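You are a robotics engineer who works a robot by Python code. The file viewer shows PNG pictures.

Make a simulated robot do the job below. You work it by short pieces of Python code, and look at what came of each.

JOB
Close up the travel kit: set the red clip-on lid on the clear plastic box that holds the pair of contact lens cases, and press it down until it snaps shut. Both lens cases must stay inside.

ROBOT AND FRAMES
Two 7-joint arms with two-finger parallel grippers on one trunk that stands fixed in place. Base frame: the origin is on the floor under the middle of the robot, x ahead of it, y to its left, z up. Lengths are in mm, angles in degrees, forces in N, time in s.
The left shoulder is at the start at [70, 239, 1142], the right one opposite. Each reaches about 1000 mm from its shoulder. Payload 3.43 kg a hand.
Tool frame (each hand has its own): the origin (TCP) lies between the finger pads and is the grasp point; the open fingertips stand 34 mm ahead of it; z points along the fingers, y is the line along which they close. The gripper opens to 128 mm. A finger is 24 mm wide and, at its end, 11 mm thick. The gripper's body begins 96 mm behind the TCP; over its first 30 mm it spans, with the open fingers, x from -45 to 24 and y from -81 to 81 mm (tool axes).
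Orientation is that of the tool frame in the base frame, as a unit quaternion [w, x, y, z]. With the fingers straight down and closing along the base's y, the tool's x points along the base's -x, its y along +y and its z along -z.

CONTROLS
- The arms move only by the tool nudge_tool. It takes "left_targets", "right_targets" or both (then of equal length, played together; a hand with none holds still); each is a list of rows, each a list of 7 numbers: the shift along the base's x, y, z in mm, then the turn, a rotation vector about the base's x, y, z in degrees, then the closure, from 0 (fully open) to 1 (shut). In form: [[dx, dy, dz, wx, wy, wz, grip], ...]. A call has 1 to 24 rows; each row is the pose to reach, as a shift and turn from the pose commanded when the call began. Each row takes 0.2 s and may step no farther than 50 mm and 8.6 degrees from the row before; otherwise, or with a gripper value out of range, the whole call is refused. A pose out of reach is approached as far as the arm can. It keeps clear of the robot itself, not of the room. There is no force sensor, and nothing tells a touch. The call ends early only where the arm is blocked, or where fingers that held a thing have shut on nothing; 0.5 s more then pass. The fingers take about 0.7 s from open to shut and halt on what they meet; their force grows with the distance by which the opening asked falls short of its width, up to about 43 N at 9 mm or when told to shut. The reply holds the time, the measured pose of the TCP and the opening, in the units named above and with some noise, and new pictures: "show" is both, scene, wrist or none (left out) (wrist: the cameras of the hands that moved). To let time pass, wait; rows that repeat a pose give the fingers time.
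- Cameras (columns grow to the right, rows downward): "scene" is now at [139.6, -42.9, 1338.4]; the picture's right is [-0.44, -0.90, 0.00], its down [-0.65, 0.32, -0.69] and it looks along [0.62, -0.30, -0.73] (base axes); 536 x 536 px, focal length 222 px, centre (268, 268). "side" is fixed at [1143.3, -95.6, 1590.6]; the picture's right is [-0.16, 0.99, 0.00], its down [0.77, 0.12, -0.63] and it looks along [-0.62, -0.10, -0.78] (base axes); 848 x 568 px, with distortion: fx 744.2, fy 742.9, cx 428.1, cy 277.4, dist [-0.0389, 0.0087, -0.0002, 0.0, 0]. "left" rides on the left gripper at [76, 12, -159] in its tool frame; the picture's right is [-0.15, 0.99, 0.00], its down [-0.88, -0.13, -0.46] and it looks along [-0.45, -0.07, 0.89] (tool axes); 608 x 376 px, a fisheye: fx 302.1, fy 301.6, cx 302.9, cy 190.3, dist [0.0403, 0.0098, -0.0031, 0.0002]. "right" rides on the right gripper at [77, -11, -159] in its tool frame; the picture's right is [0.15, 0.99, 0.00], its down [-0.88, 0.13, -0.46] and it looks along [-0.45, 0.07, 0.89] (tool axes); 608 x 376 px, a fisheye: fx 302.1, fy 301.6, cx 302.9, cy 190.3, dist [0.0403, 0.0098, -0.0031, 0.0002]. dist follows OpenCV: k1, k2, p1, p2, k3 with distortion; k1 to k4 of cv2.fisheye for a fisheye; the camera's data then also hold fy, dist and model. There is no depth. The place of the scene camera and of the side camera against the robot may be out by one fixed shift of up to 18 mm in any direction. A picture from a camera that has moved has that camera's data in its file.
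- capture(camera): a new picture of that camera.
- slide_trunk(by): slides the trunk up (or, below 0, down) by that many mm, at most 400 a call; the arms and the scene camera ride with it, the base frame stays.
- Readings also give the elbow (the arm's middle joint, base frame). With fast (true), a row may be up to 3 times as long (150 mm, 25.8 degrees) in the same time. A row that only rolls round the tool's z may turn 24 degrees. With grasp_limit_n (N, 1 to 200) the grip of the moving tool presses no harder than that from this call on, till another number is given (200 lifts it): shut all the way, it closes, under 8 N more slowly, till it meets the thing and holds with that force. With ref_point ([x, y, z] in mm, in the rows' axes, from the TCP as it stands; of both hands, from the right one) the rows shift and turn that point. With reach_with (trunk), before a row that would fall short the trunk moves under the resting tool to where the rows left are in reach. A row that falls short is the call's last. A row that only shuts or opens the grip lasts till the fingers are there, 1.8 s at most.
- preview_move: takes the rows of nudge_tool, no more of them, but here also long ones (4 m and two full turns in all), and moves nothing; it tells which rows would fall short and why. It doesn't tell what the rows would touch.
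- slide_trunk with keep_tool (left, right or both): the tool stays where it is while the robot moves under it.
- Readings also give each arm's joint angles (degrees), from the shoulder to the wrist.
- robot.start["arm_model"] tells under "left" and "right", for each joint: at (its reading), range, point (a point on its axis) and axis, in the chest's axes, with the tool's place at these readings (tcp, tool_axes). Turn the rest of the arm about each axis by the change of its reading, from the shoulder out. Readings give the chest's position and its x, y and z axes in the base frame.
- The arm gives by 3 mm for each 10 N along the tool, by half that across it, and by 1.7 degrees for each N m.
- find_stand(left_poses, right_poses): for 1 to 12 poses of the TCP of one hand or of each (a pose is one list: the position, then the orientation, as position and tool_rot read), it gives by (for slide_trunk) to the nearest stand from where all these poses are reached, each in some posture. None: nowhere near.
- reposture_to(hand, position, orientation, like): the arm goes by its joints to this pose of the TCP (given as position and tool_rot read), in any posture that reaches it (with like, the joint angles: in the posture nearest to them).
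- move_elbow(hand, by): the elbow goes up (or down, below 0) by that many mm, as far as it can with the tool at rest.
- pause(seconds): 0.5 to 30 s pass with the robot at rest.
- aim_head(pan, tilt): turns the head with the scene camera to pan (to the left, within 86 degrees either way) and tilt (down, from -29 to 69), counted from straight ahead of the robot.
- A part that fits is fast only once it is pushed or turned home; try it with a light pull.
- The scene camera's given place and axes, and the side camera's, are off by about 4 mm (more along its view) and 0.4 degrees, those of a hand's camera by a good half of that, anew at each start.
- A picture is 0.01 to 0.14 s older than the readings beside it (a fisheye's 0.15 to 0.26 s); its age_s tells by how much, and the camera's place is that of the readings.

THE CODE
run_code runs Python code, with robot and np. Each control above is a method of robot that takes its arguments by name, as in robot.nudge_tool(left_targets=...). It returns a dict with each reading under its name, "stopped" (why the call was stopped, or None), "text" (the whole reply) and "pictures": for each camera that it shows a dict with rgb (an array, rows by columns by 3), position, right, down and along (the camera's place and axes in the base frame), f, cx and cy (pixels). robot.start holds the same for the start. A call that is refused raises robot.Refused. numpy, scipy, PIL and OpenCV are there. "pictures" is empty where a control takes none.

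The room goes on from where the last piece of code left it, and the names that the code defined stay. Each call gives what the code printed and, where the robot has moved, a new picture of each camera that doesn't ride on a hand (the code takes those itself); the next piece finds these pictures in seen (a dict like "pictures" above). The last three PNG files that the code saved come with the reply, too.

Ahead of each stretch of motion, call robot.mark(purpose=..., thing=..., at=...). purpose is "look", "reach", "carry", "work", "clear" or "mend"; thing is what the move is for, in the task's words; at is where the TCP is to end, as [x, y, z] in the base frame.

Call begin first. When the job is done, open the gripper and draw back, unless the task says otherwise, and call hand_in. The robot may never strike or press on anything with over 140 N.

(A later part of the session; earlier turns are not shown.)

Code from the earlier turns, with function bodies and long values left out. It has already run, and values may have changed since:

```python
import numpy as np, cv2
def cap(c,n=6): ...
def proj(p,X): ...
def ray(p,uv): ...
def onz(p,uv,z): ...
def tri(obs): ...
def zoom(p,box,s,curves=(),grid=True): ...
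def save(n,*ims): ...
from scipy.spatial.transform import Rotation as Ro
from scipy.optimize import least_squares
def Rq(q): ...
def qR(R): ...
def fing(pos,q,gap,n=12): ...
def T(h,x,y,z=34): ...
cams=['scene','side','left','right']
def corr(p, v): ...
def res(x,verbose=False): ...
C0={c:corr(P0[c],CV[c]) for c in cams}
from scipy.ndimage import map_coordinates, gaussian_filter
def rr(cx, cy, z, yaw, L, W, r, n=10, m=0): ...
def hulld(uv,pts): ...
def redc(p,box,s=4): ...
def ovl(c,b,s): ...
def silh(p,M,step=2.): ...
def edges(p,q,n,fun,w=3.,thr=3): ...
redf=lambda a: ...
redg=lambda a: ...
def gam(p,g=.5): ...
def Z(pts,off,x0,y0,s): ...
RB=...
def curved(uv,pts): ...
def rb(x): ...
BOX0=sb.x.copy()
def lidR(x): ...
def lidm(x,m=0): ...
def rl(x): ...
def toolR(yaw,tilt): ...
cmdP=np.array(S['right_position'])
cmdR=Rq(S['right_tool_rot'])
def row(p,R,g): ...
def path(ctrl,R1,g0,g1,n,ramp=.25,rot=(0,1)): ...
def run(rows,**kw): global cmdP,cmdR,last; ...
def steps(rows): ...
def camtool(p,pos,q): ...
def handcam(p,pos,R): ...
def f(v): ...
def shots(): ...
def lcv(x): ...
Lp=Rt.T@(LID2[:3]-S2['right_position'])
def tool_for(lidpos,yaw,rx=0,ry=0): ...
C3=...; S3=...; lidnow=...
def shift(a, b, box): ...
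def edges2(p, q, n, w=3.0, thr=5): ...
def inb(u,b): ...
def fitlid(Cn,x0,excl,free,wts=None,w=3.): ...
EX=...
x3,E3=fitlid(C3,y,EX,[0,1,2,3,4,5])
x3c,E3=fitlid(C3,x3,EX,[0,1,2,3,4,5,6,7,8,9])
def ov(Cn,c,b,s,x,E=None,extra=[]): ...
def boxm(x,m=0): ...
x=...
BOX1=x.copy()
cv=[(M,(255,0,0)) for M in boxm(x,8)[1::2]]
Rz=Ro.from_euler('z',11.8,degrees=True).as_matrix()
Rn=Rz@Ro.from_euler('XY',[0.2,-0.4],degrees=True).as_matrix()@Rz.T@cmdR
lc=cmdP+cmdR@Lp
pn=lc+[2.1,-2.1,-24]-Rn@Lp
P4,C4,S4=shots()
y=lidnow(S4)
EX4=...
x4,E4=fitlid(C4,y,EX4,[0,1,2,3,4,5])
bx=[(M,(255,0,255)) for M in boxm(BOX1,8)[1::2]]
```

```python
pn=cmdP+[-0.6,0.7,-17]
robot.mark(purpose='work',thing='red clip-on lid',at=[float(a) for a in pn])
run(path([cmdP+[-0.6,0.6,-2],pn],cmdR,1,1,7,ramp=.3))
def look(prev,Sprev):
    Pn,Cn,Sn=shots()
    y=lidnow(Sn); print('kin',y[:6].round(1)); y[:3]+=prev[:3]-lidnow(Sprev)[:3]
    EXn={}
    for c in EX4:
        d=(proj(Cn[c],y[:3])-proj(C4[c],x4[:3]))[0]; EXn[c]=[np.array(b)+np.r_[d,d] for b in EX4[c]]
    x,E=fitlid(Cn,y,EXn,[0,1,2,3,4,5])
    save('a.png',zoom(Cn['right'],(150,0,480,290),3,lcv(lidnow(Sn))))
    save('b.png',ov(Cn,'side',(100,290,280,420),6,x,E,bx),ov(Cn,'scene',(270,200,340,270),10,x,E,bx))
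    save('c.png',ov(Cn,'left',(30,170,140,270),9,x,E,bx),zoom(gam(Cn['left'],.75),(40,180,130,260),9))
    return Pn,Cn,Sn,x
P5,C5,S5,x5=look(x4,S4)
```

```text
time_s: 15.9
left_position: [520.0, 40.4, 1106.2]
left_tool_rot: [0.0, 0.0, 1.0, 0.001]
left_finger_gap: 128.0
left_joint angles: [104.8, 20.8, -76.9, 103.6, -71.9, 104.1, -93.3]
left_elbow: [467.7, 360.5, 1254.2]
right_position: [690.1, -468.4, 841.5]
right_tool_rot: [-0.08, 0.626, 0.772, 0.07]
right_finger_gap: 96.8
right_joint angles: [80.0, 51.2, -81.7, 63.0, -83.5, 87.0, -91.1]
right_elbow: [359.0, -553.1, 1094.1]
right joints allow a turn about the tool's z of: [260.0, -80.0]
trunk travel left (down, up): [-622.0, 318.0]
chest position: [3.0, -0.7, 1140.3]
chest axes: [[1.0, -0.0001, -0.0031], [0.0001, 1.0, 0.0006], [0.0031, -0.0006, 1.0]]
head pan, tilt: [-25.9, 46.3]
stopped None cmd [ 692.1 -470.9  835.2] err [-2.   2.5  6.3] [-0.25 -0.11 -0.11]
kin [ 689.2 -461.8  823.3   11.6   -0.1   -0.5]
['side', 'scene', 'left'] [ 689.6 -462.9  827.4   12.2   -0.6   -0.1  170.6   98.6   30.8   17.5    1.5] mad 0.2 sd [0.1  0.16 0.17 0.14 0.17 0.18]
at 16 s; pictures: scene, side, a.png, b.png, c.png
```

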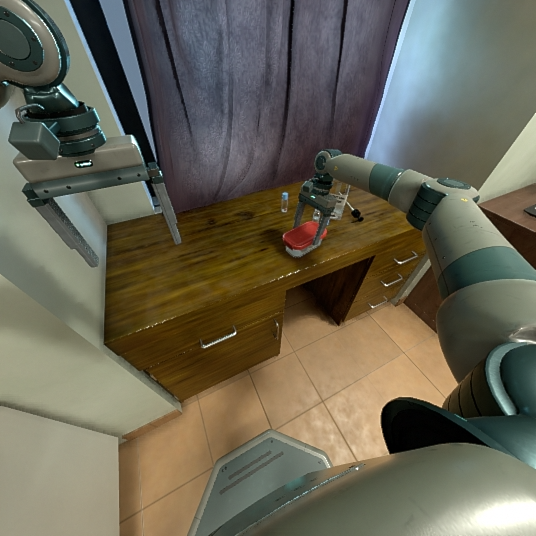

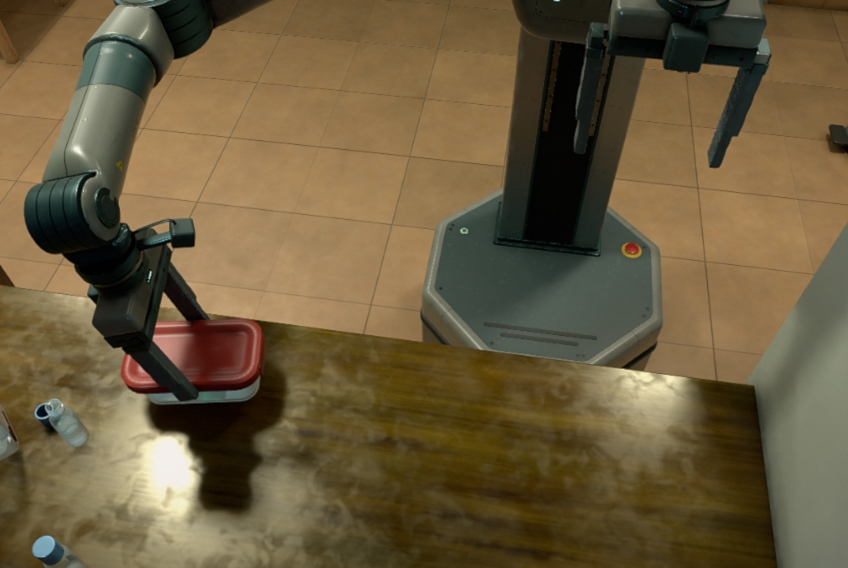

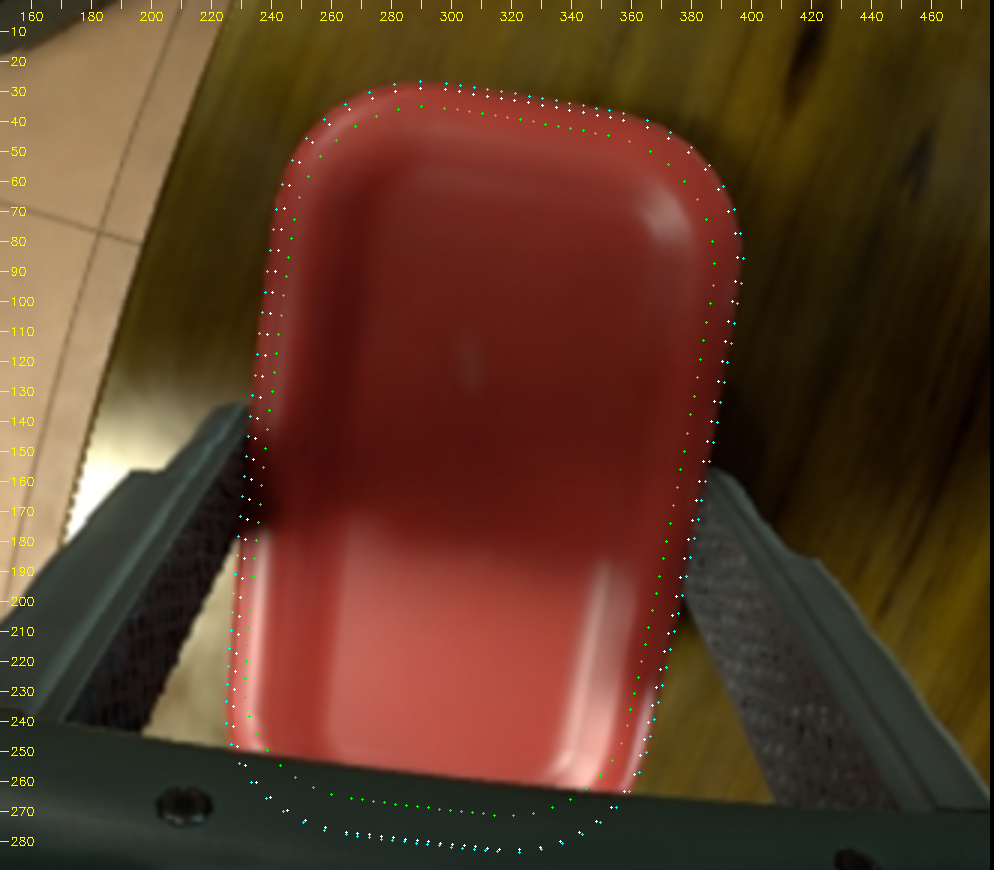

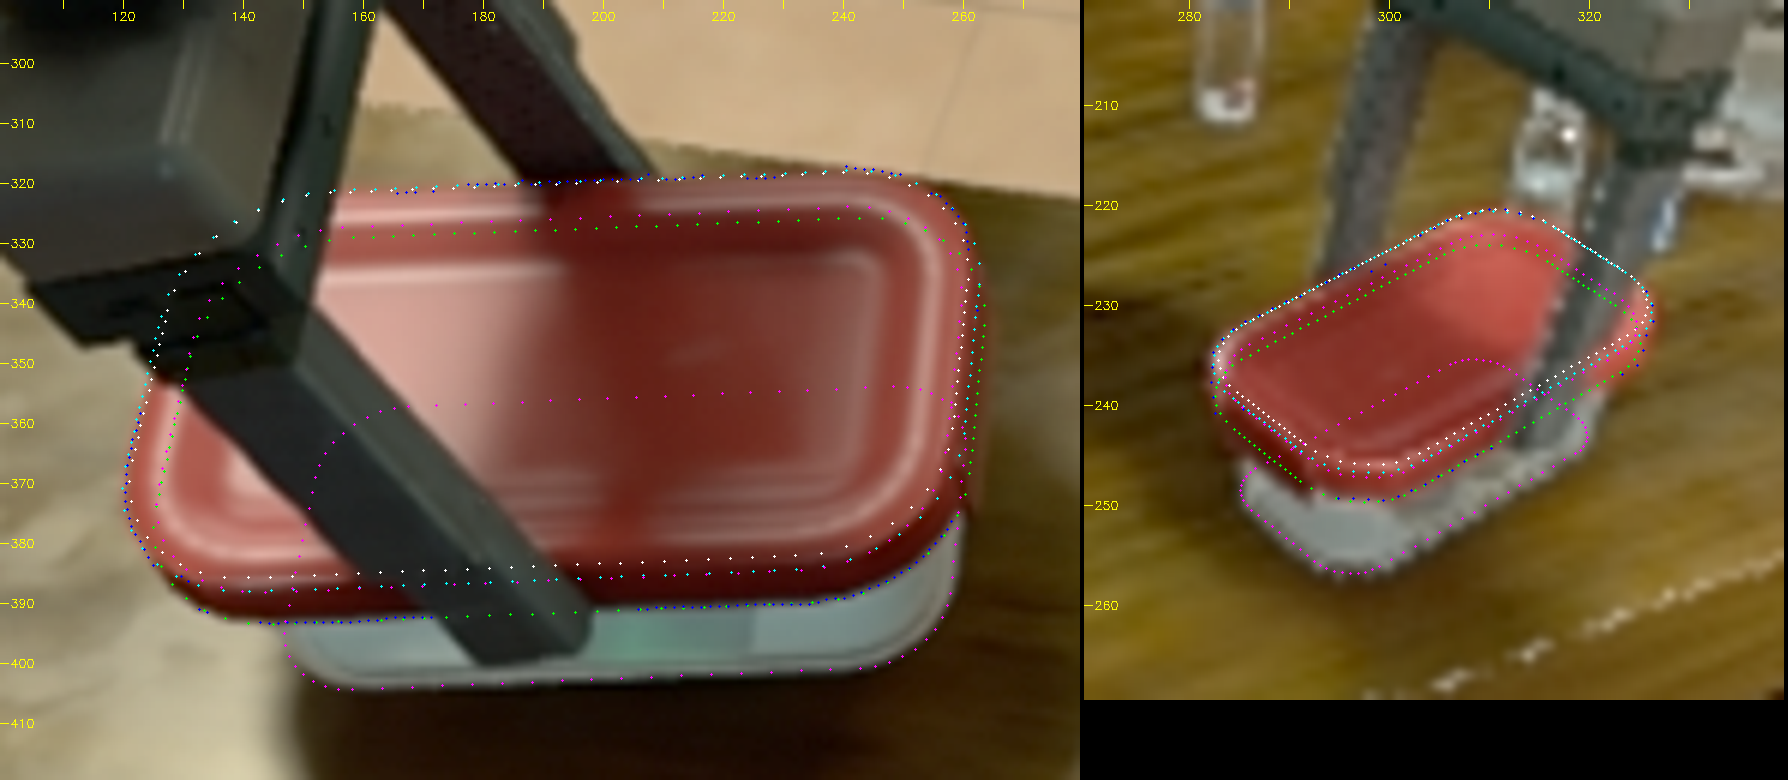

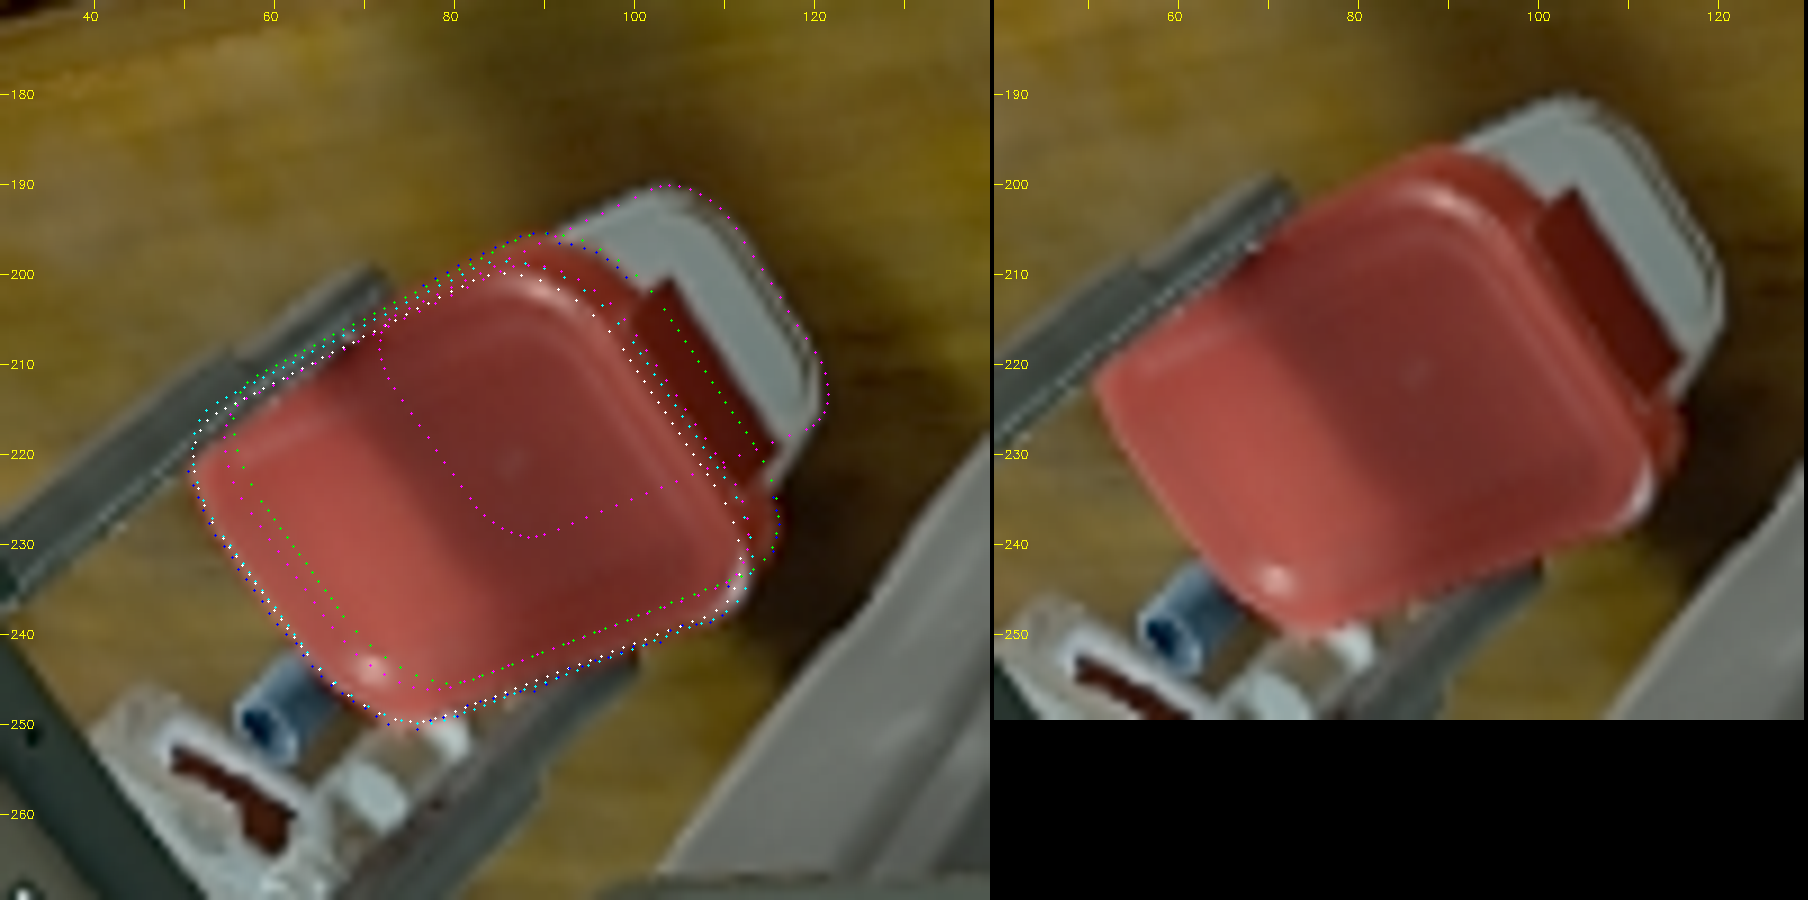

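```python
pn=cmdP+[1.2,0.3,-10]
robot.mark(purpose='work',thing='red clip-on lid',at=[float(a) for a in pn])
run(path([pn],cmdR,1,1,5,ramp=.3))
P6,C6,S6,x6=look(x5,S5)
```

```text
time_s: 17.2
left_position: [518.3, 42.2, 1105.6]
left_tool_rot: [0.0, 0.0, 1.0, 0.0]
left_finger_gap: 128.0
left_joint angles: [104.6, 20.8, -77.0, 103.4, -72.0, 104.1, -93.6]
left_elbow: [468.7, 362.7, 1252.1]
right_position: [692.0, -469.4, 841.5]
right_tool_rot: [-0.08, 0.626, 0.772, 0.073]
right_finger_gap: 96.8
right_joint angles: [79.7, 50.7, -81.6, 62.0, -83.5, 86.9, -91.7]
right_elbow: [362.4, -552.8, 1091.3]
right joints allow a turn about the tool's z of: [260.0, -80.0]
trunk travel left (down, up): [-622.0, 318.0]
chest position: [0.4, 0.7, 1140.7]
chest axes: [[1.0, -0.0003, -0.0005], [0.0003, 1.0, -0.0006], [0.0005, 0.0006, 1.0]]
head pan, tilt: [-25.9, 46.3]
stopped None cmd [ 693.3 -470.6  825.2] err [-1.3  1.2 16.3] [ 0.02 -0.33 -0.13]
kin [ 691.1 -462.7  823.3   11.6    0.2   -0.7]
['side', 'scene', 'left'] [ 689.4 -462.9  826.1   11.8    0.2   -0.2  170.6   98.6   30.8   17.5    1.5] mad 0.11 sd [0.1  0.15 0.16 0.12 0.14 0.17]
at 17 s; pictures: scene, side, a.png, b.png, c.png
```

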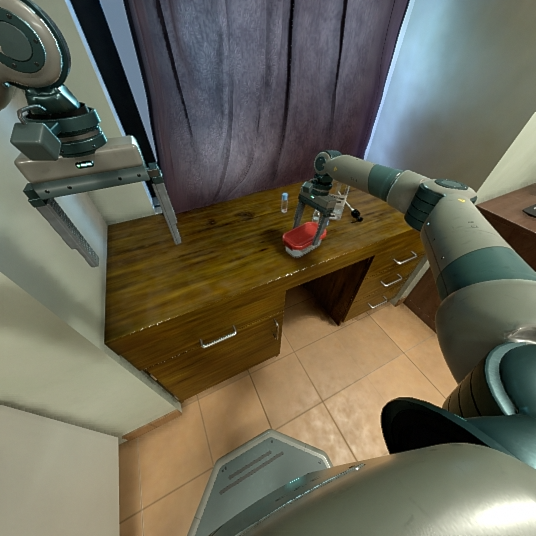

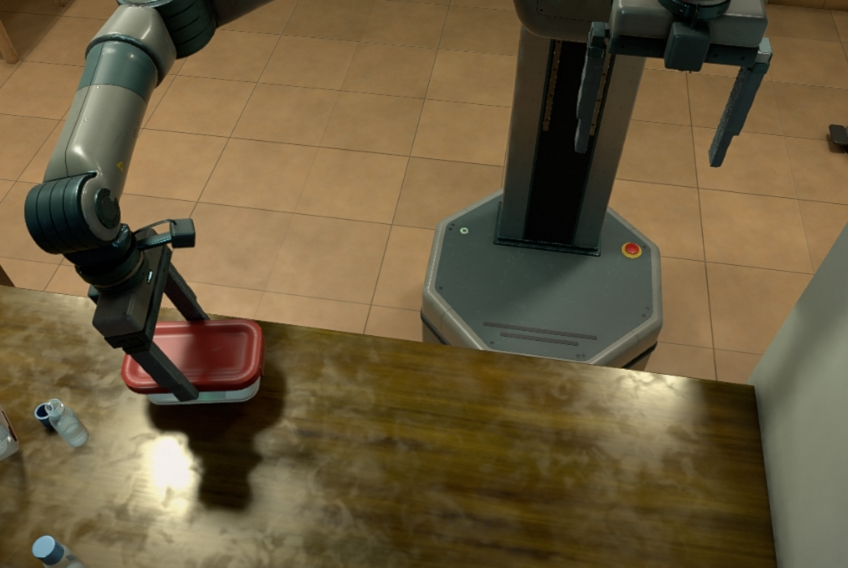

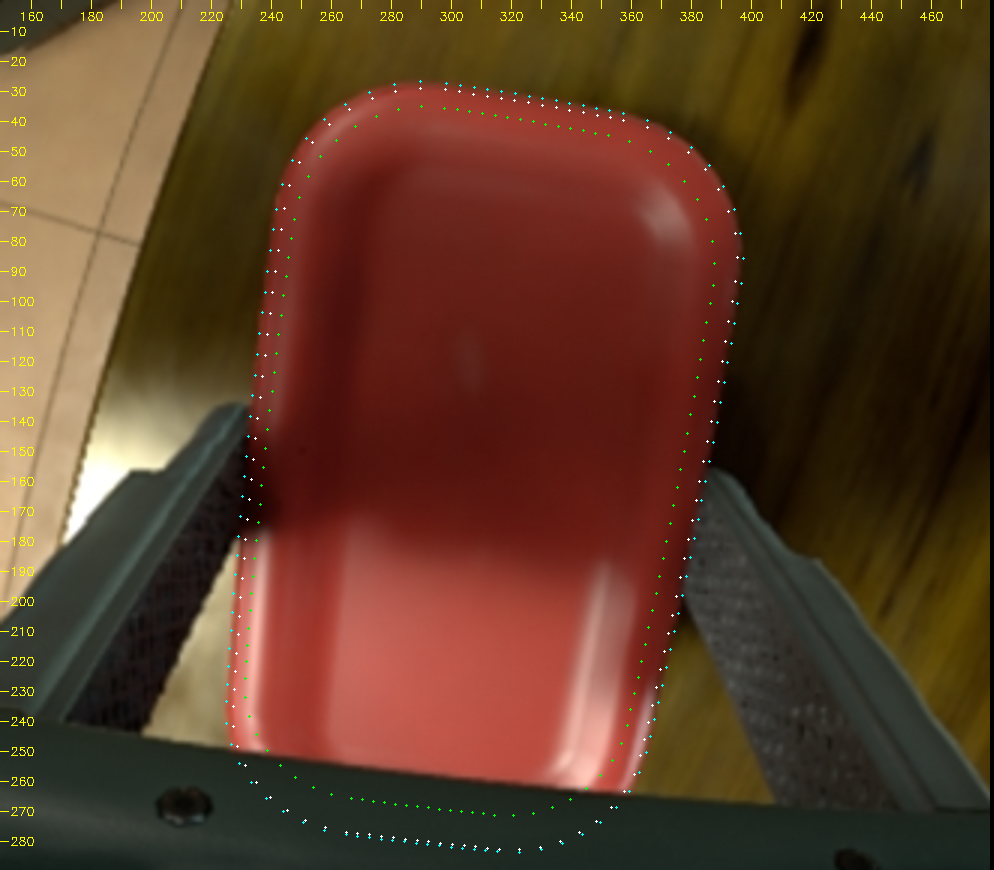

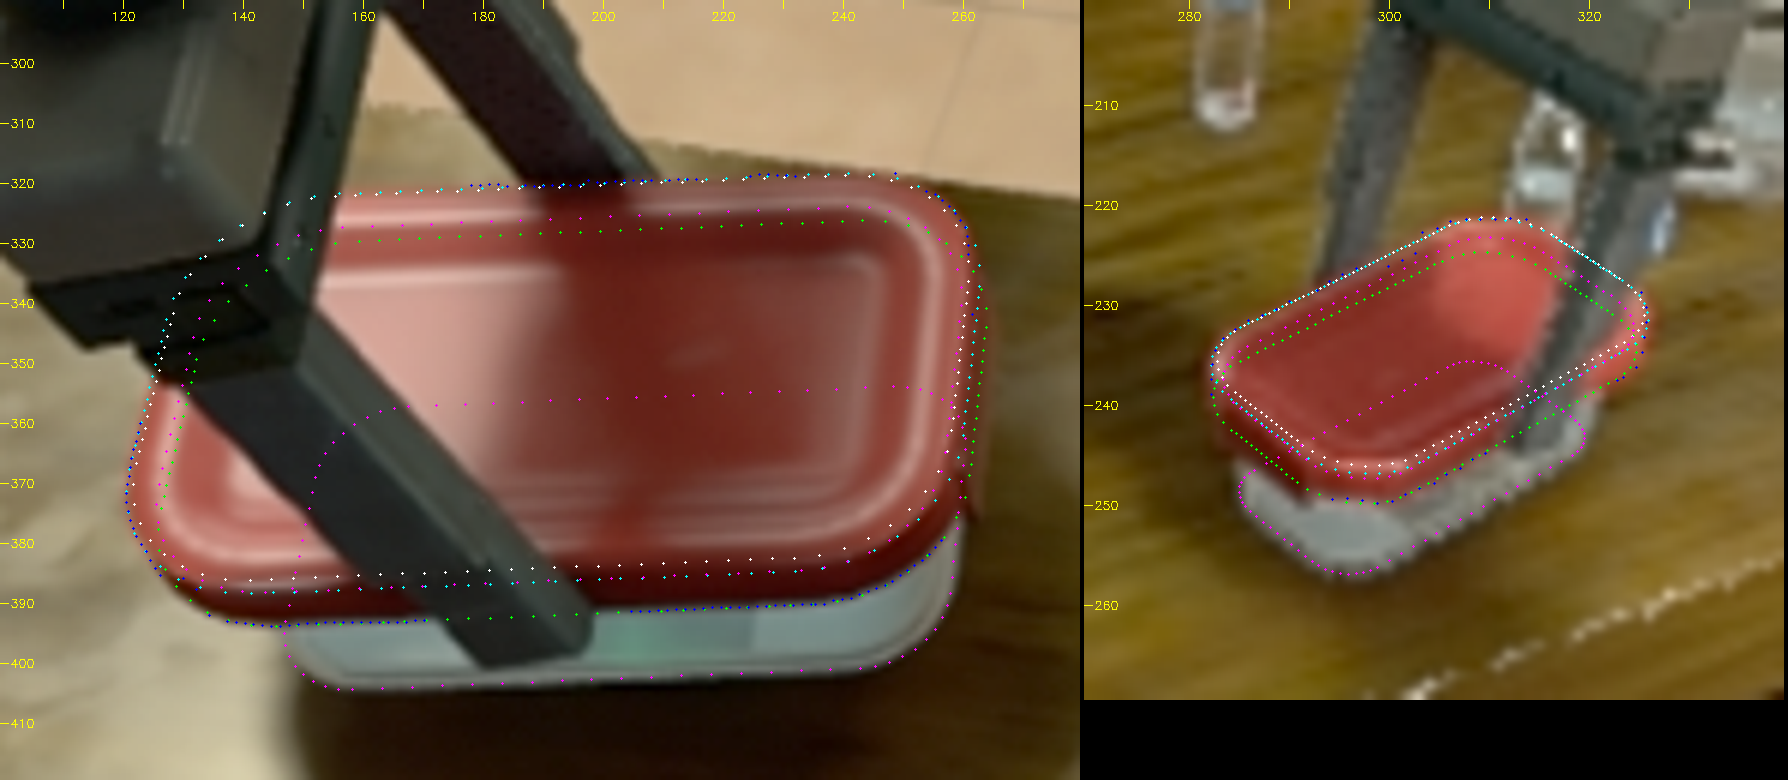

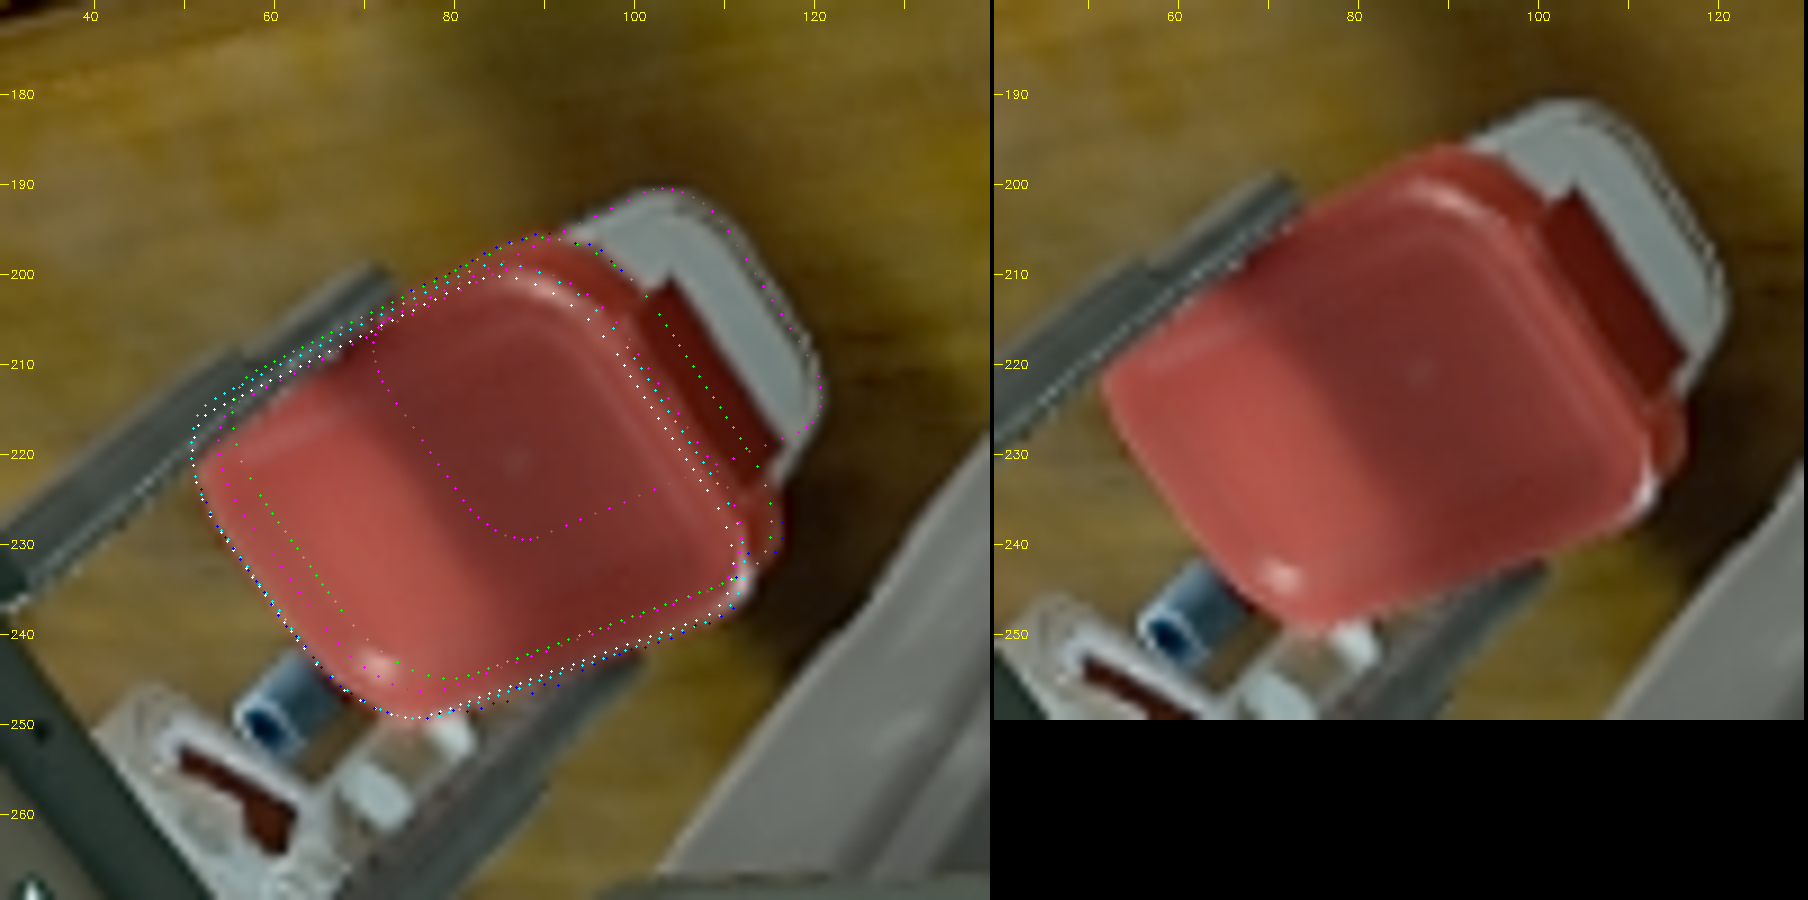

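```python
pn=cmdP+[-1.2,-0.3,23]
robot.mark(purpose='work',thing='red clip-on lid',at=[float(a) for a in pn])
run(path([pn],cmdR,1,1,6,ramp=.3))
P7,C7,S7,x7=look(x6,S6)
save('a.png',zoom(gam(C6['side'],.75),(110,300,280,420),5,bx),zoom(gam(C7['side'],.75),(110,300,280,420),5,bx))
```

```text
time_s: 18.9
left_position: [521.8, 39.0, 1106.7]
left_tool_rot: [-0.001, 0.0, 1.0, 0.001]
left_finger_gap: 128.0
left_joint angles: [104.9, 20.8, -76.8, 103.7, -71.8, 104.1, -93.2]
left_elbow: [465.3, 360.4, 1251.9]
right_position: [692.4, -469.3, 848.8]
right_tool_rot: [-0.082, 0.626, 0.772, 0.071]
right_finger_gap: 96.8
right_joint angles: [80.5, 51.4, -81.4, 63.5, -83.5, 87.7, -90.6]
right_elbow: [357.7, -555.0, 1096.4]
right joints allow a turn about the tool's z of: [260.0, -80.0]
trunk travel left (down, up): [-622.0, 318.0]
chest position: [5.7, -1.1, 1140.6]
chest axes: [[1.0, 0.0001, -0.0046], [-0.0001, 1.0, 0.0015], [0.0046, -0.0015, 1.0]]
head pan, tilt: [-25.9, 46.3]
stopped None cmd [ 692.1 -470.9  848.2] err [0.3 1.6 0.6] [-0.02 -0.01 -0.1 ]
kin [ 691.4 -462.6  830.6   11.6    0.2   -0.4]
['side', 'scene', 'left'] [ 689.  -464.2  831.7   12.    -0.3    0.2  170.6   98.6   30.8   17.5    1.5] mad 0.2 sd [0.1  0.15 0.17 0.13 0.14 0.17]
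at 19 s; pictures: scene, side, b.png, c.png, a.png
```

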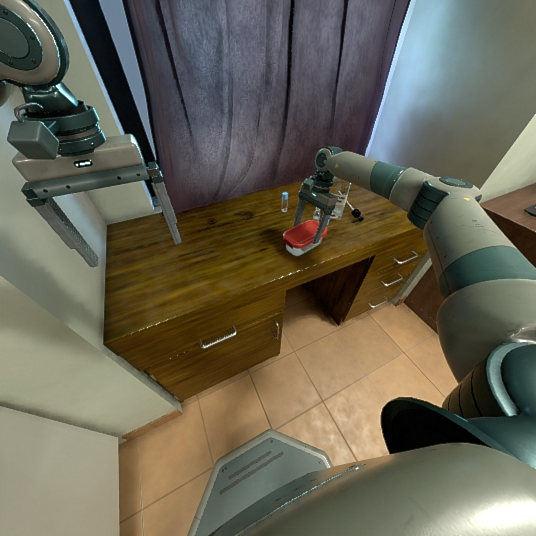

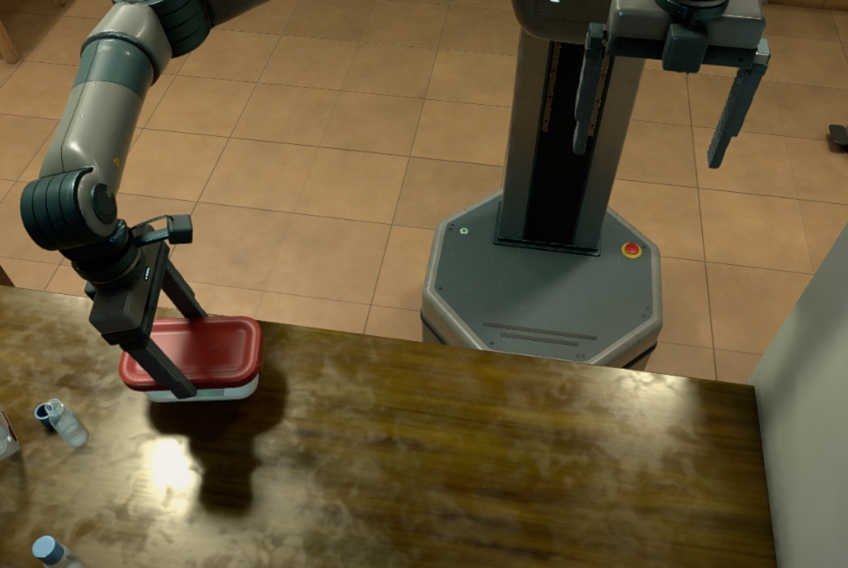

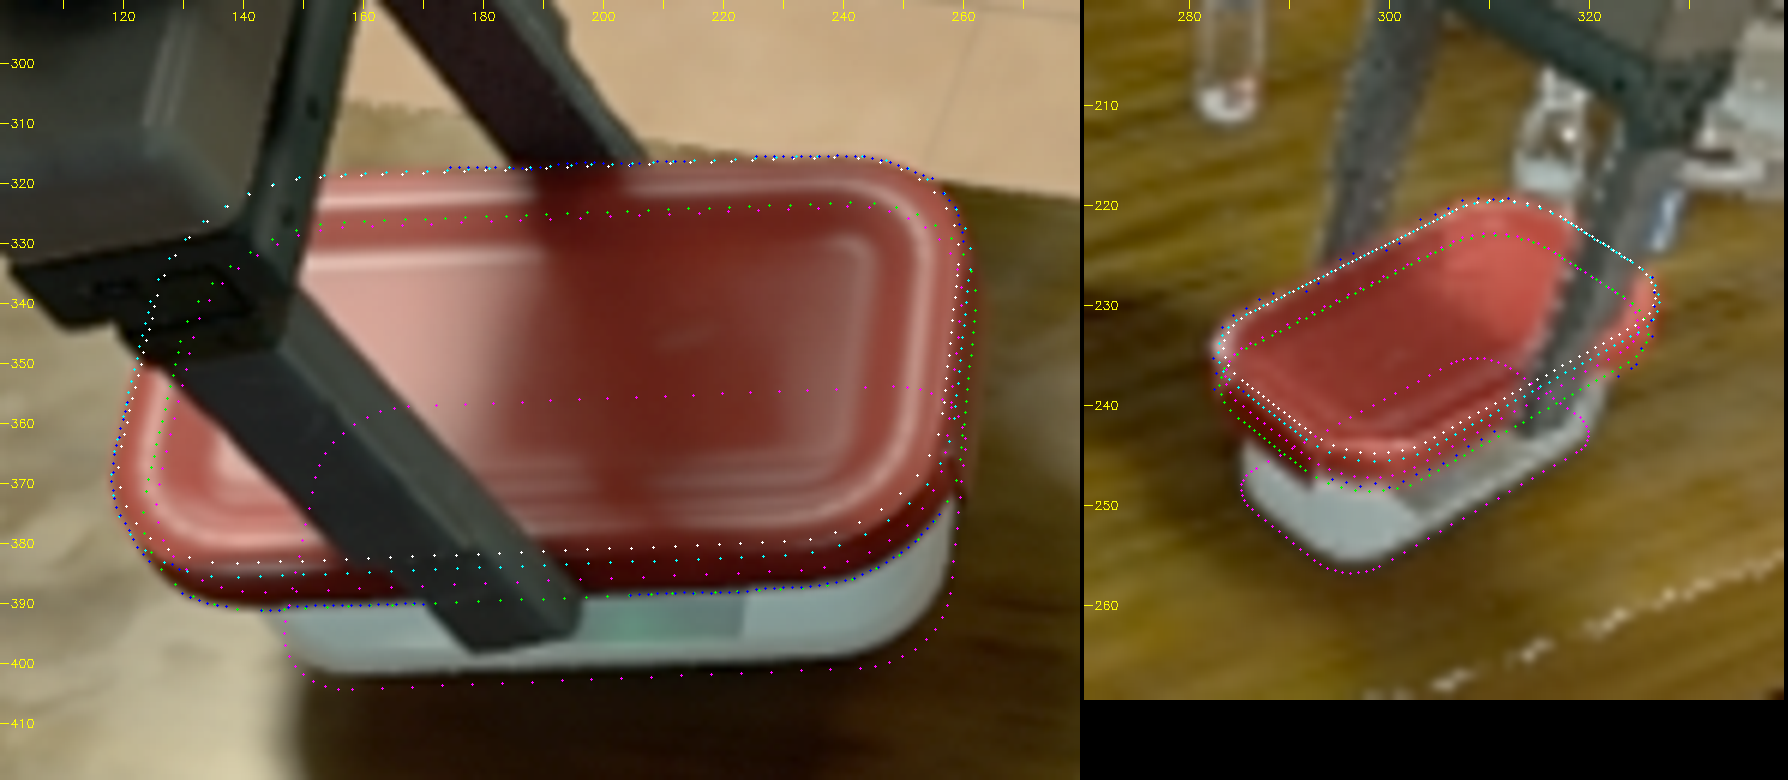

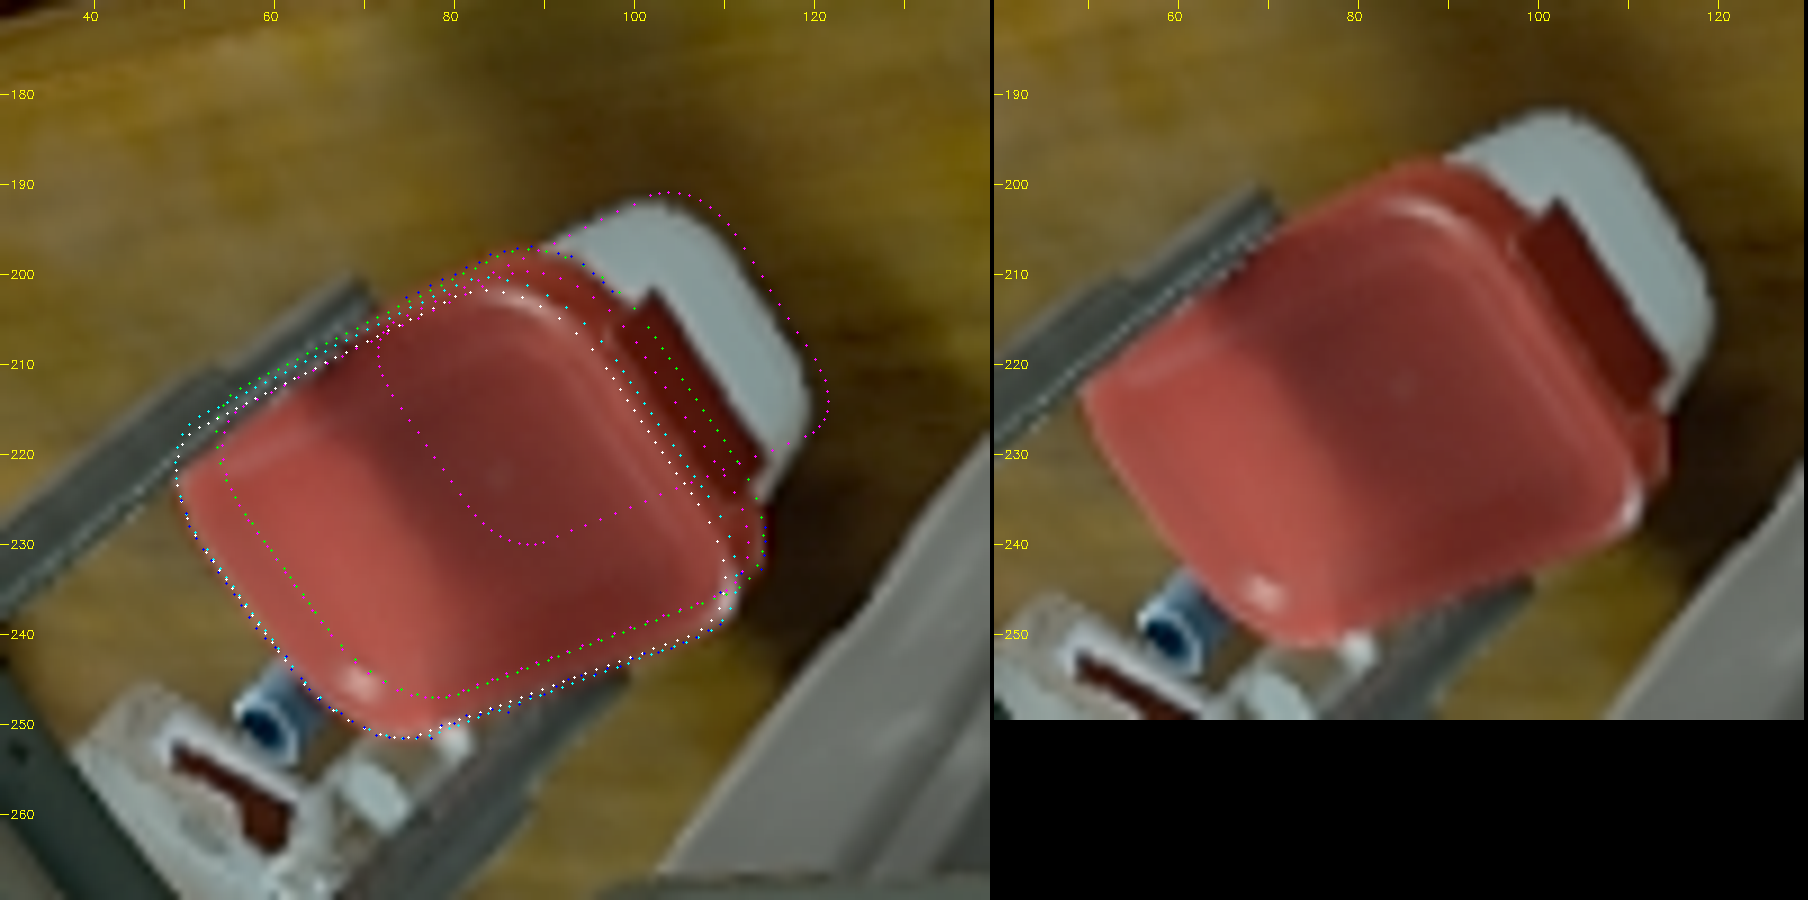

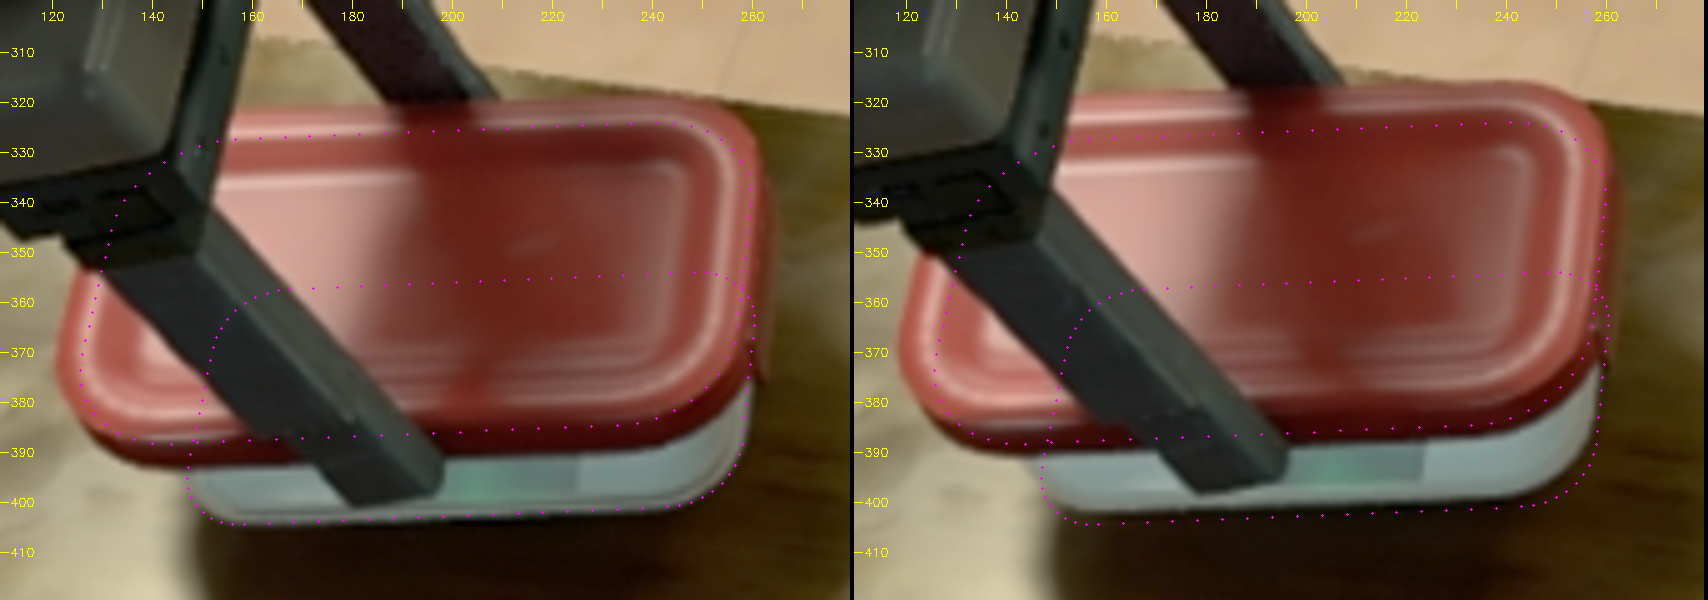

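```python
pn=cmdP+[0,0.5,-7]
robot.mark(purpose='carry',thing='closed clear plastic box',at=[float(a) for a in pn])
run(path([pn],cmdR,1,1,3,ramp=.4))
pe=cmdP+[-20,0,140]
robot.mark(purpose='clear',thing='red clip-on lid',at=[float(a) for a in pe])
rows=[row(cmdP,cmdR,0)]+path([cmdP+[0,0,100],pe],cmdR,0,0,7,ramp=.35); print(steps(rows))
run(rows)
P8,C8,S8=shots()
x8,E8=fitlid(C8,x6,dict(side=[(256,340,272,382)],scene=[(280,240,294,252)],left=[(99,197,119,225)],right=[]),[0,1,2,3,4,5],w=4)
save('a.png',zoom(C8['right'],(0,0,608,376),2))
save('b.png',zoom(gam(C8['side'],.75),(110,300,280,420),5),zoom(gam(C8['scene'],.75),(270,200,340,270),8),zoom(gam(C8['left'],.75),(40,180,130,260),6))
```

```text
time_s: 19.9
left_position: [521.8, 39.3, 1106.4]
left_tool_rot: [-0.001, -0.001, 1.0, 0.001]
left_finger_gap: 128.0
left_joint angles: [104.8, 20.9, -76.8, 103.7, -71.8, 104.1, -93.2]
left_elbow: [465.3, 360.4, 1251.9]
right_position: [692.1, -470.1, 842.7]
right_tool_rot: [-0.082, 0.626, 0.772, 0.071]
right_finger_gap: 96.8
right_joint angles: [79.9, 51.2, -81.4, 63.3, -83.6, 87.2, -90.8]
right_elbow: [361.2, -552.6, 1093.8]
right joints allow a turn about the tool's z of: [260.0, -80.0]
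trunk travel left (down, up): [-622.0, 318.0]
chest position: [5.6, -1.1, 1140.6]
chest axes: [[1.0, 0.0, -0.0046], [0.0, 1.0, 0.0015], [0.0046, -0.0015, 1.0]]
head pan, tilt: [-25.9, 46.3]
stopped None cmd [ 692.1 -470.4  841.2] err [0.  0.3 1.5] [-0.02 -0.01 -0.1 ]
(np.float64(31.3), np.float64(0.0))
time_s: 22.4
left_position: [521.9, 39.3, 1106.2]
left_tool_rot: [-0.001, -0.001, 1.0, 0.001]
left_finger_gap: 128.0
left_joint angles: [104.7, 20.9, -76.9, 103.8, -71.9, 104.0, -93.2]
left_elbow: [465.3, 360.4, 1251.9]
right_position: [672.9, -468.9, 983.9]
right_tool_rot: [-0.082, 0.626, 0.772, 0.07]
right_finger_gap: 127.9
right_joint angles: [91.9, 54.2, -80.5, 68.8, -80.5, 99.3, -85.4]
right_elbow: [346.2, -567.5, 1155.8]
right joints allow a turn about the tool's z of: [260.0, -80.0]
trunk travel left (down, up): [-622.0, 318.0]
chest position: [6.1, -1.6, 1141.2]
chest axes: [[1.0, 0.0, -0.0045], [0.0, 1.0, 0.0014], [0.0045, -0.0014, 1.0]]
head pan, tilt: [-25.9, 46.3]
stopped None cmd [ 672.1 -470.4  981.2] err [0.8 1.5 2.7] [-0.1   0.06 -0.09]
['side', 'scene', 'left', 'right'] [ 689.6 -463.1  825.7   11.1    0.4    0.   170.6   98.6   30.8   17.5    1.5] mad 0.37 sd [0.08 0.09 0.13 0.11 0.13 0.21]
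at 22 s; pictures: scene, side, a.png, b.png
```

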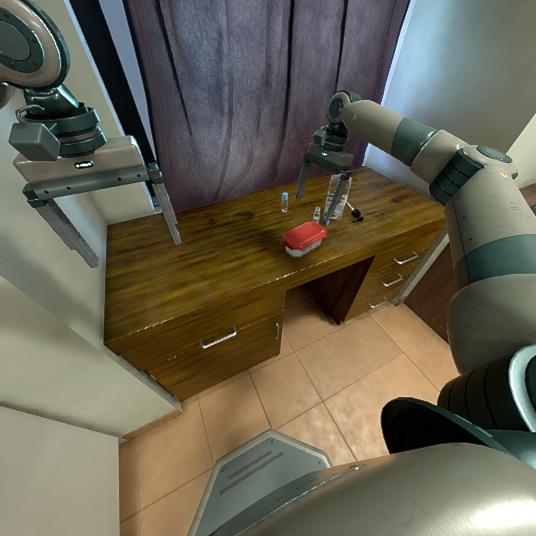

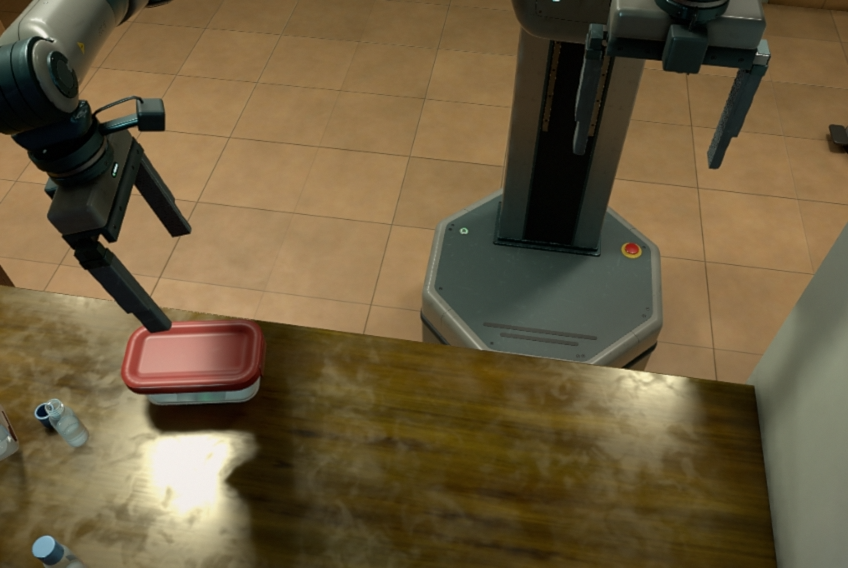

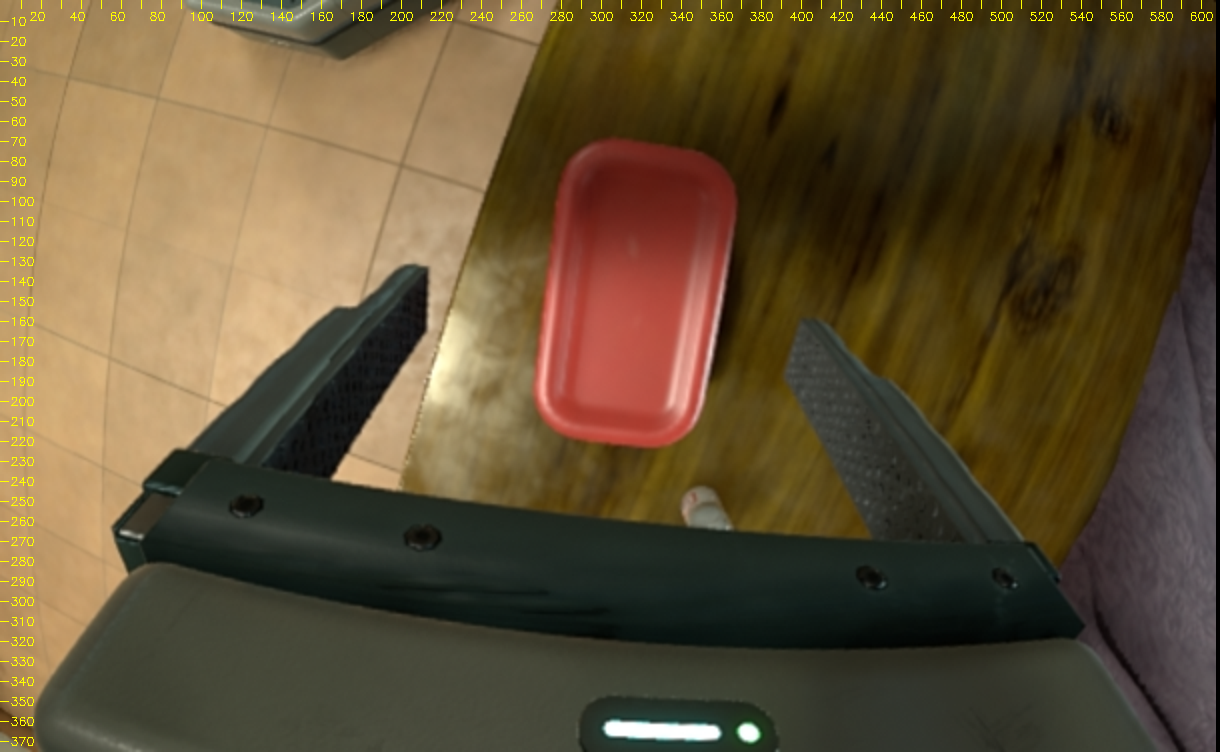

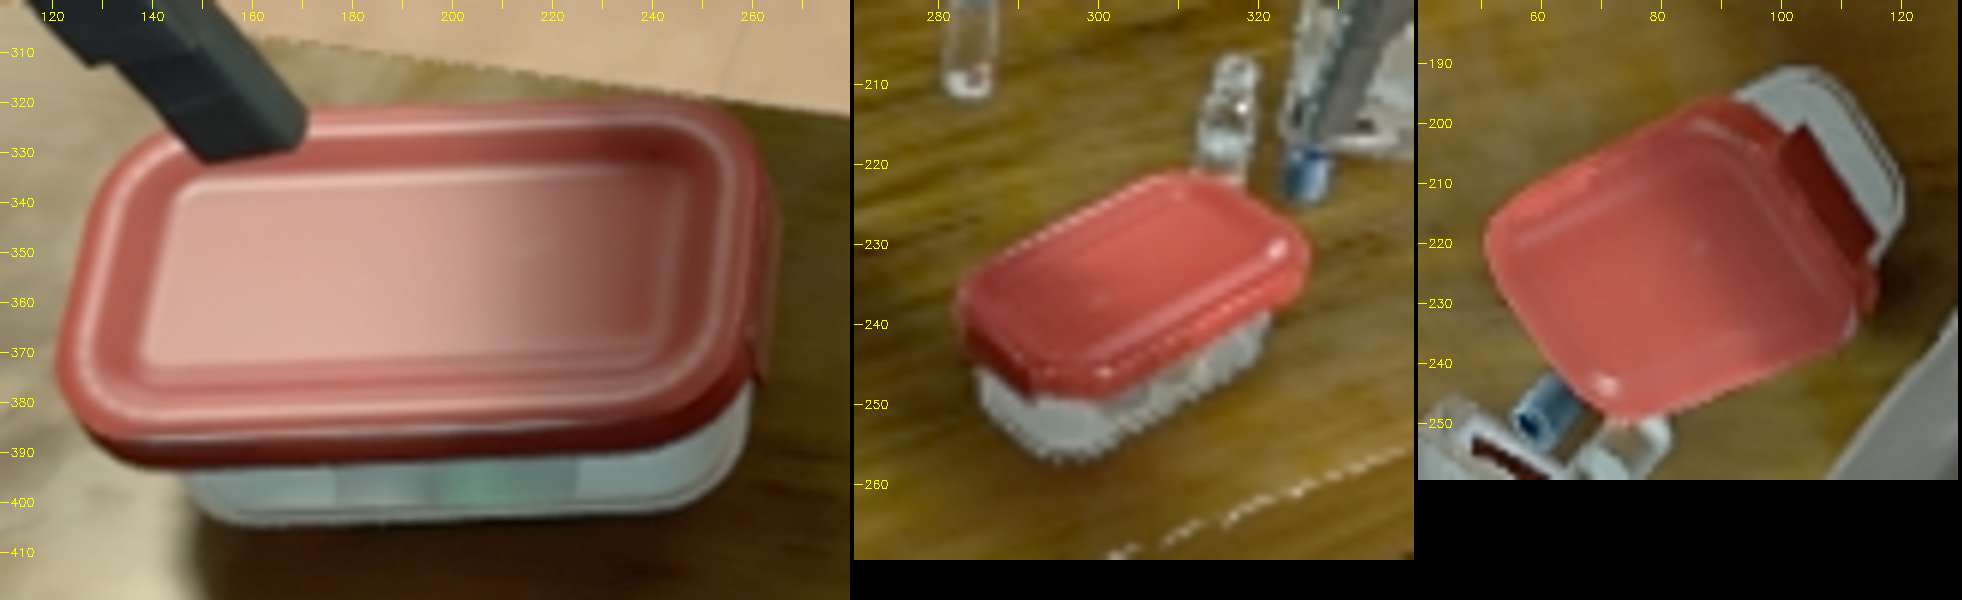

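Request:
hand_in()

```text
Handed in.
```

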